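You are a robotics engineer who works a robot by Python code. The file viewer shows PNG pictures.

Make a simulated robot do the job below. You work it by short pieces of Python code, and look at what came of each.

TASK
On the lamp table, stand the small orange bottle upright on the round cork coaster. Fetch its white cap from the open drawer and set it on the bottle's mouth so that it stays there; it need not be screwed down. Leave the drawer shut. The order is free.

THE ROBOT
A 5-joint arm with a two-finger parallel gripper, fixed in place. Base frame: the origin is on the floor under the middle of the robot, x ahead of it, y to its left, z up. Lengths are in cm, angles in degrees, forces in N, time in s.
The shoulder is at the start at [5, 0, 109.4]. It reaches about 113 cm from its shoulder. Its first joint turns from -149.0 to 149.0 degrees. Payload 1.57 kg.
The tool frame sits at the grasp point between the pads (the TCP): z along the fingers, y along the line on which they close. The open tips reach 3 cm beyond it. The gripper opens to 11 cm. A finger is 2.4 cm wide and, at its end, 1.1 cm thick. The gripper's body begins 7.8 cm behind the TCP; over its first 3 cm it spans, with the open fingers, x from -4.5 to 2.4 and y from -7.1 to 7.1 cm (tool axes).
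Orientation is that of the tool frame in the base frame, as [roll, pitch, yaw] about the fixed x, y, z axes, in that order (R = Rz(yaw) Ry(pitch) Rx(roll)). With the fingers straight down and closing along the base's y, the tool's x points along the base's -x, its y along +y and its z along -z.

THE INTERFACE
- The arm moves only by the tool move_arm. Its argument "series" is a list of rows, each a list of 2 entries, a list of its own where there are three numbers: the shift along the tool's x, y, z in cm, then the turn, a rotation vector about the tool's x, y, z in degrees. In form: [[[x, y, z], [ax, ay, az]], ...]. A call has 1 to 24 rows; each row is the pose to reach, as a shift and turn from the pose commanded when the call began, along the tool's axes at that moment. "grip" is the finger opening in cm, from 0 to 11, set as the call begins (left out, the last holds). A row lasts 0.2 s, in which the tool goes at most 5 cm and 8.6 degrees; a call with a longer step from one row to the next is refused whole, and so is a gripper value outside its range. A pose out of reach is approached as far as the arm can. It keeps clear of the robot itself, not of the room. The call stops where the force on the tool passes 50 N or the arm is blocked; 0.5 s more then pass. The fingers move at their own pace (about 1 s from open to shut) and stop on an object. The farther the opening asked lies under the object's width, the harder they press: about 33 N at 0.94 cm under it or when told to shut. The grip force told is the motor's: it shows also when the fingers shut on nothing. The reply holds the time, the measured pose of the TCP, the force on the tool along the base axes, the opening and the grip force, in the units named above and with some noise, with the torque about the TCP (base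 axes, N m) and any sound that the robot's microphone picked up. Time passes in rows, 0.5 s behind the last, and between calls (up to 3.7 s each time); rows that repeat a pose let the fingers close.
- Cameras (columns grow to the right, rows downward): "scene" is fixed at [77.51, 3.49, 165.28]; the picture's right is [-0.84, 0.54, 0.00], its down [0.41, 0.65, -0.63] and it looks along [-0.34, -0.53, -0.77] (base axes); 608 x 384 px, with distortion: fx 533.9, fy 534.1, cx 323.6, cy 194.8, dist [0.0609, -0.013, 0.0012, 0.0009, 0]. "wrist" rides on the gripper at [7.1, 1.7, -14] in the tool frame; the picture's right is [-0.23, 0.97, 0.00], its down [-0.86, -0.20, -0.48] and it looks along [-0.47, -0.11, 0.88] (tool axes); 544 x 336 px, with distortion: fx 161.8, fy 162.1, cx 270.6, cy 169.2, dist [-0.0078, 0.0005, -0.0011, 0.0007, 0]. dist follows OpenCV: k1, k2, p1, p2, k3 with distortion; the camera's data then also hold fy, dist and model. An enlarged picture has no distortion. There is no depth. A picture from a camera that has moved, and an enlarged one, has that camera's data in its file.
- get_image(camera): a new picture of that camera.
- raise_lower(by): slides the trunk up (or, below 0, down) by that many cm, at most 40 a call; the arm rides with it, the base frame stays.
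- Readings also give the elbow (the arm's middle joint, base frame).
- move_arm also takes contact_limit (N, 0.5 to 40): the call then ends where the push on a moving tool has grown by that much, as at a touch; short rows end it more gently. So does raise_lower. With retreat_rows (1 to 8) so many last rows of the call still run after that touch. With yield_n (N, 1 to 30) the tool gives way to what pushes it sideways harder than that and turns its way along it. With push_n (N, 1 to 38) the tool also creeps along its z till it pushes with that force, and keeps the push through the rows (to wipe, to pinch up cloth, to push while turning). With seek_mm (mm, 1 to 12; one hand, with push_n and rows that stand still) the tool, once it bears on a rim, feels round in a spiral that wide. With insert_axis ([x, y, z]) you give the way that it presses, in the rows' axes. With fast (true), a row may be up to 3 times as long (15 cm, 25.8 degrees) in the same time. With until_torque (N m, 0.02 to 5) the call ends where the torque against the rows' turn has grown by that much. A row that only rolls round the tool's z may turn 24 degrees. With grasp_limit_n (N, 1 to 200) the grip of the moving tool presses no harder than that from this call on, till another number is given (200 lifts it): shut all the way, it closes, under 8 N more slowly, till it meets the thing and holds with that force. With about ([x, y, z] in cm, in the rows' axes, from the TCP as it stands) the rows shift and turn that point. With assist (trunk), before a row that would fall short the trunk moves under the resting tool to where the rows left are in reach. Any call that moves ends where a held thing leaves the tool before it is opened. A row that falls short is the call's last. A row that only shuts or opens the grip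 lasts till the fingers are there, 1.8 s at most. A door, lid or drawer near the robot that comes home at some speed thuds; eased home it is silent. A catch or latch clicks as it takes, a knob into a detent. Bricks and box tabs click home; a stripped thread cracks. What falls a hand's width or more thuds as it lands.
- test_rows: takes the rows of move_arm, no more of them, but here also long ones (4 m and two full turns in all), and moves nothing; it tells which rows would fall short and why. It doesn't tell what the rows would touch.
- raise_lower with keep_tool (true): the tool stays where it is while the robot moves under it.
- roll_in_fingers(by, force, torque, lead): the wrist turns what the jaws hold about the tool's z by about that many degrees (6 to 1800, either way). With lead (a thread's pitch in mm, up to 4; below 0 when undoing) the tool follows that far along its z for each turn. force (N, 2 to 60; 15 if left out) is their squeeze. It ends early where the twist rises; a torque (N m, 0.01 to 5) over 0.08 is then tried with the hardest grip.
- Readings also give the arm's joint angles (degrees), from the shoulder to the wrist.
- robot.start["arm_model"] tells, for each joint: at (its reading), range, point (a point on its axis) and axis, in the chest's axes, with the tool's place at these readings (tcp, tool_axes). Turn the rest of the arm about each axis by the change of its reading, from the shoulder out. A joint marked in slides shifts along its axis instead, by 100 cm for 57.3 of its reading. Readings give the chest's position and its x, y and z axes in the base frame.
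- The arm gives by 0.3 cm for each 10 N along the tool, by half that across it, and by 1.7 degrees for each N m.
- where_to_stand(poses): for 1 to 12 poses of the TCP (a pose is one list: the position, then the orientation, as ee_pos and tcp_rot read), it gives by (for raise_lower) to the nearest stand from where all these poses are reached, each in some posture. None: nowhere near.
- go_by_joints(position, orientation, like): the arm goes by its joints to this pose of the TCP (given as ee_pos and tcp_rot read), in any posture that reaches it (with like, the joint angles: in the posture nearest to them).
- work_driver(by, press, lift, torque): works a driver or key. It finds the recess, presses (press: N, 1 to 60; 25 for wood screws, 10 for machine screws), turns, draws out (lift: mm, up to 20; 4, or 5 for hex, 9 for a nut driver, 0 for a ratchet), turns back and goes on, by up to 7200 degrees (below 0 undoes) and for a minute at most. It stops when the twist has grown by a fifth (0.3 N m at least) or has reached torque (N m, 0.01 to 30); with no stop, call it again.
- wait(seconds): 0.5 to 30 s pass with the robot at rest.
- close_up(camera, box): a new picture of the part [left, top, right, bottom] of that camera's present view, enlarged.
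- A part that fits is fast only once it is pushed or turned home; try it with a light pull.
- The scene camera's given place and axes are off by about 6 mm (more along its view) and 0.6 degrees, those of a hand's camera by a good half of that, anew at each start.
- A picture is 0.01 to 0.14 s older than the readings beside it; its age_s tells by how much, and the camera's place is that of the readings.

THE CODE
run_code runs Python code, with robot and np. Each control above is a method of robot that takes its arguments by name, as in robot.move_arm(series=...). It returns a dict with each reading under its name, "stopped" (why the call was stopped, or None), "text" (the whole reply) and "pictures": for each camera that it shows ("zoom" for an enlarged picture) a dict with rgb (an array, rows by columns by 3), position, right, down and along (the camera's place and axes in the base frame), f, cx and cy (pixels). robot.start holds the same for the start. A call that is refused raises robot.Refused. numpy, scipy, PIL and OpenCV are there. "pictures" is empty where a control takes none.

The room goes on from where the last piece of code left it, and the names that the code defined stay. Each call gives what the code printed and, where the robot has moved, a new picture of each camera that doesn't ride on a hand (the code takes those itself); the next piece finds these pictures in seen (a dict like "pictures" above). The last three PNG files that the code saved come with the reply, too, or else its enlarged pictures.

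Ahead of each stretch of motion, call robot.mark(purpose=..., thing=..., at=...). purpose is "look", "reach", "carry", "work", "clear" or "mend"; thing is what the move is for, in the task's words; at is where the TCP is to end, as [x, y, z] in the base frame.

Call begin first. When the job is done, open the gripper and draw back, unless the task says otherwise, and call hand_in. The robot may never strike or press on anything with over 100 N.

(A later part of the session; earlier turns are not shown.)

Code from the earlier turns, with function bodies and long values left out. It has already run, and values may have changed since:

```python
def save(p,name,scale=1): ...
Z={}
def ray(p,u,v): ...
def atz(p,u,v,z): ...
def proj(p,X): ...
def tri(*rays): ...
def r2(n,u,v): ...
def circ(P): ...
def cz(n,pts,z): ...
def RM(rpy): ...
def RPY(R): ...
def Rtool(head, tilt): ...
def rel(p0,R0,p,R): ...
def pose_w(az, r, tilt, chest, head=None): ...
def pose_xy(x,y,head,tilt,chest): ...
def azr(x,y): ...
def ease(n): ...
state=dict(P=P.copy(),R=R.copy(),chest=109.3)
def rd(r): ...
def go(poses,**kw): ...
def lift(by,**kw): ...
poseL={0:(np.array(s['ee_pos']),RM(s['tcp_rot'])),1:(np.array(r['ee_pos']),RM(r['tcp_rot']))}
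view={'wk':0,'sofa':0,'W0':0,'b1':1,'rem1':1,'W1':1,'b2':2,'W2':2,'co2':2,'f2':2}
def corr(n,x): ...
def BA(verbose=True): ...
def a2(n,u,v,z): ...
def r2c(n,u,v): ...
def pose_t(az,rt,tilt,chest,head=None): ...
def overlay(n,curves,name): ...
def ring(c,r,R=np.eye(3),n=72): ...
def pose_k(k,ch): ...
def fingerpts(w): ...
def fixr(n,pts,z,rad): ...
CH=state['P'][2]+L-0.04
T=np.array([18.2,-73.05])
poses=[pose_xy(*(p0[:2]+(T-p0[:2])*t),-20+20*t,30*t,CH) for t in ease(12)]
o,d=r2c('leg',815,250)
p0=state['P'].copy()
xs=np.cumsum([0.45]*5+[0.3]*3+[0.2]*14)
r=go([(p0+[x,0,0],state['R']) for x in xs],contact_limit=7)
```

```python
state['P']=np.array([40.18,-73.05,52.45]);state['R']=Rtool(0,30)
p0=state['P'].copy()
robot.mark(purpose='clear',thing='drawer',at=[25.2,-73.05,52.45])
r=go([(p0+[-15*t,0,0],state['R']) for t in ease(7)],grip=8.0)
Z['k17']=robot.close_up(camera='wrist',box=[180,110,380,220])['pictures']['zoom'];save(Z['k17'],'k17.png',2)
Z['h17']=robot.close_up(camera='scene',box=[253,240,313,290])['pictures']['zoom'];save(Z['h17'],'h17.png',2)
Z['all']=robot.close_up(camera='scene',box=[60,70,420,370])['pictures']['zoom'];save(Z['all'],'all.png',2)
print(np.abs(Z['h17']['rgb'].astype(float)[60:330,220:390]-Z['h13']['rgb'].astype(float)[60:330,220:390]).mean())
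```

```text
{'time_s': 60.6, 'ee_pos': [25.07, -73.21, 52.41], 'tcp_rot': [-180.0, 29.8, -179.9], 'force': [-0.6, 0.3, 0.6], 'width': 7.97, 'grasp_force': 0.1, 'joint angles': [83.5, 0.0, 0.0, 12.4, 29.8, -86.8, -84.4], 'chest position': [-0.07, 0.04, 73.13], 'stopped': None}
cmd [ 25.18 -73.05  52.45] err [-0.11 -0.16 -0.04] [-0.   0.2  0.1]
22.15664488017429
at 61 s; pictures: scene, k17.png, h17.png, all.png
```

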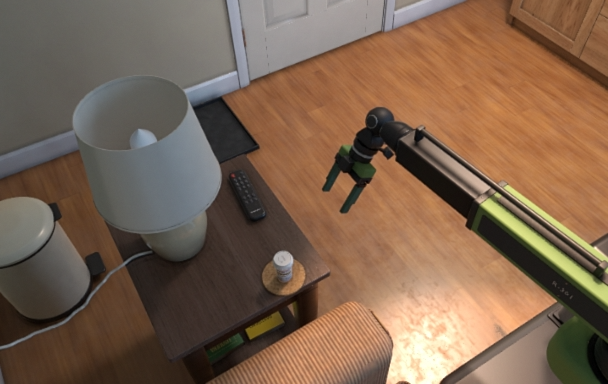

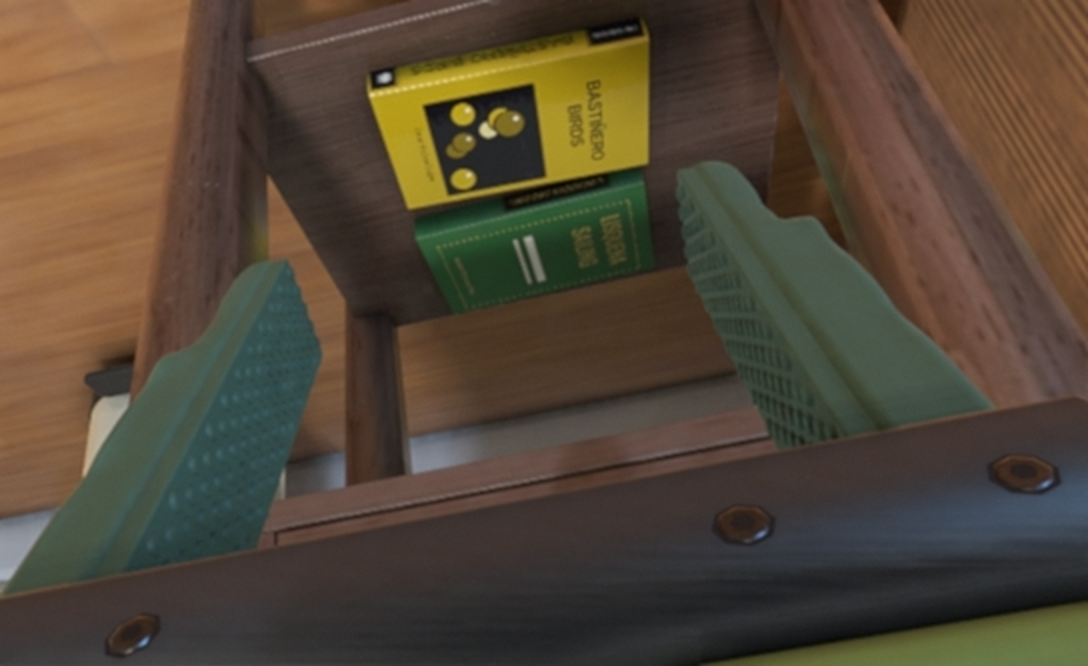

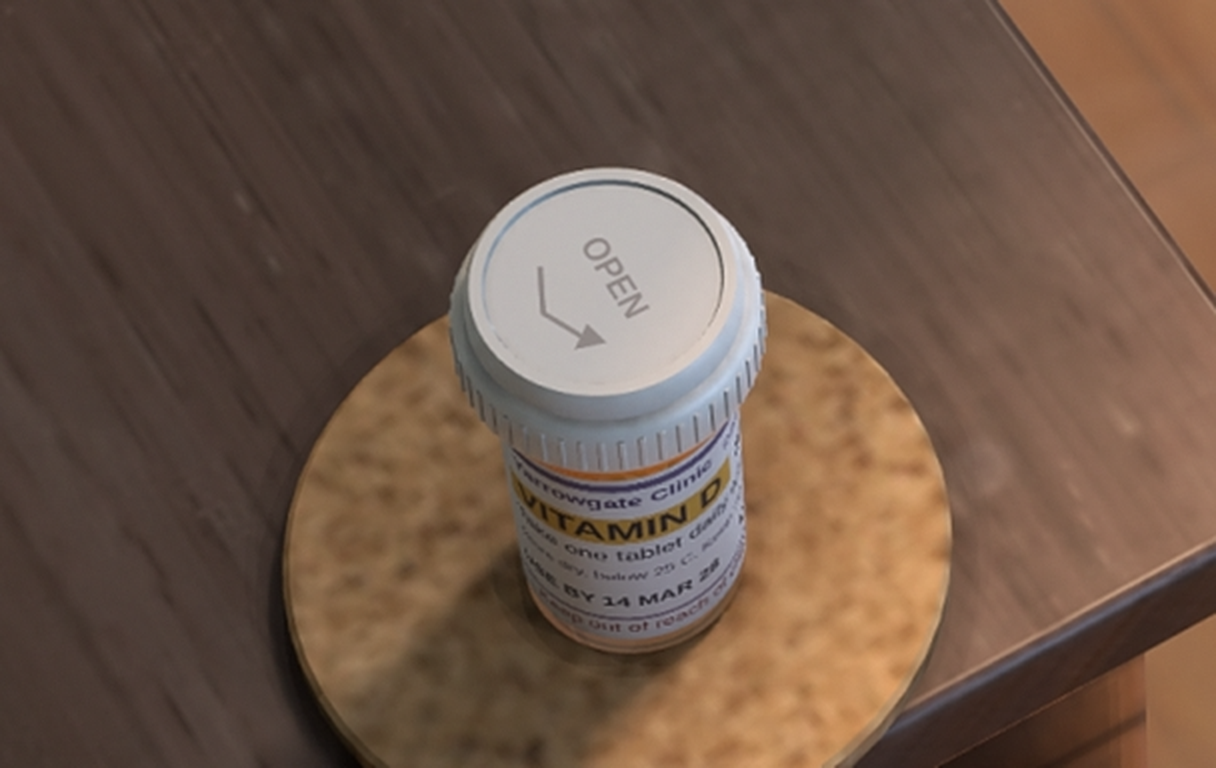

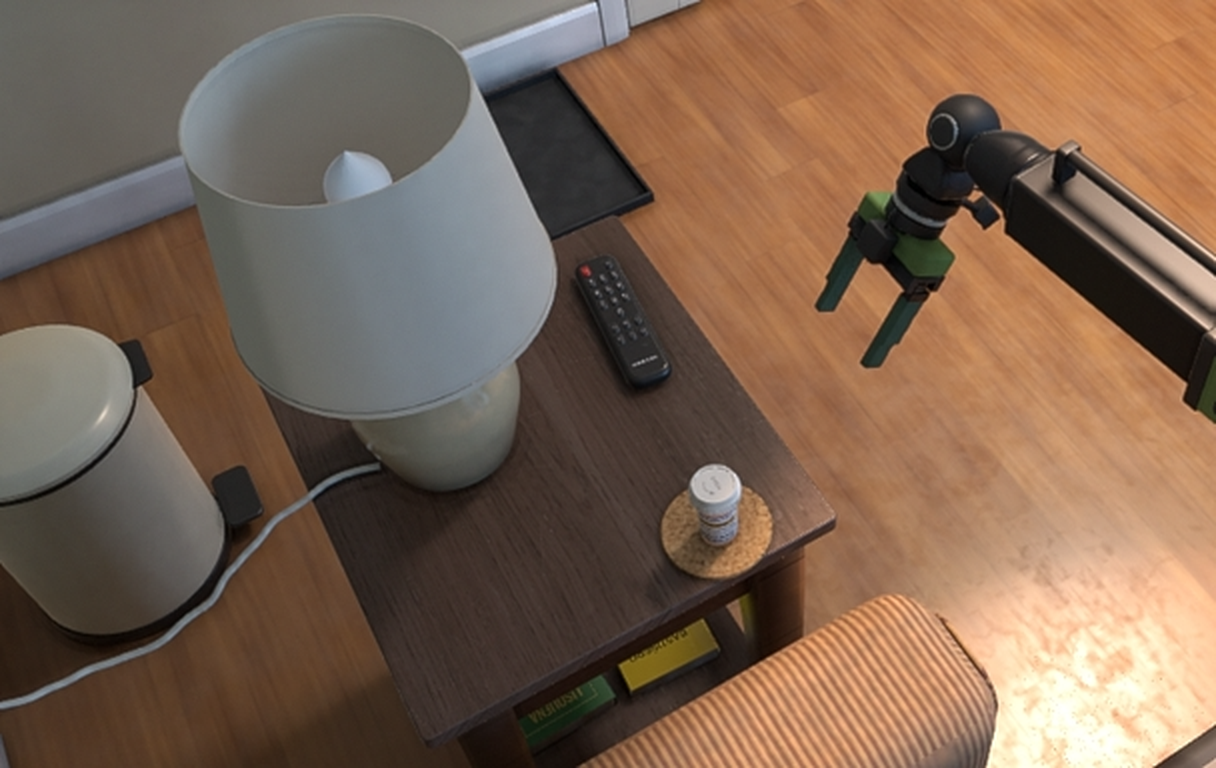

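Request:
hand_in()

```text
Handed in.
```

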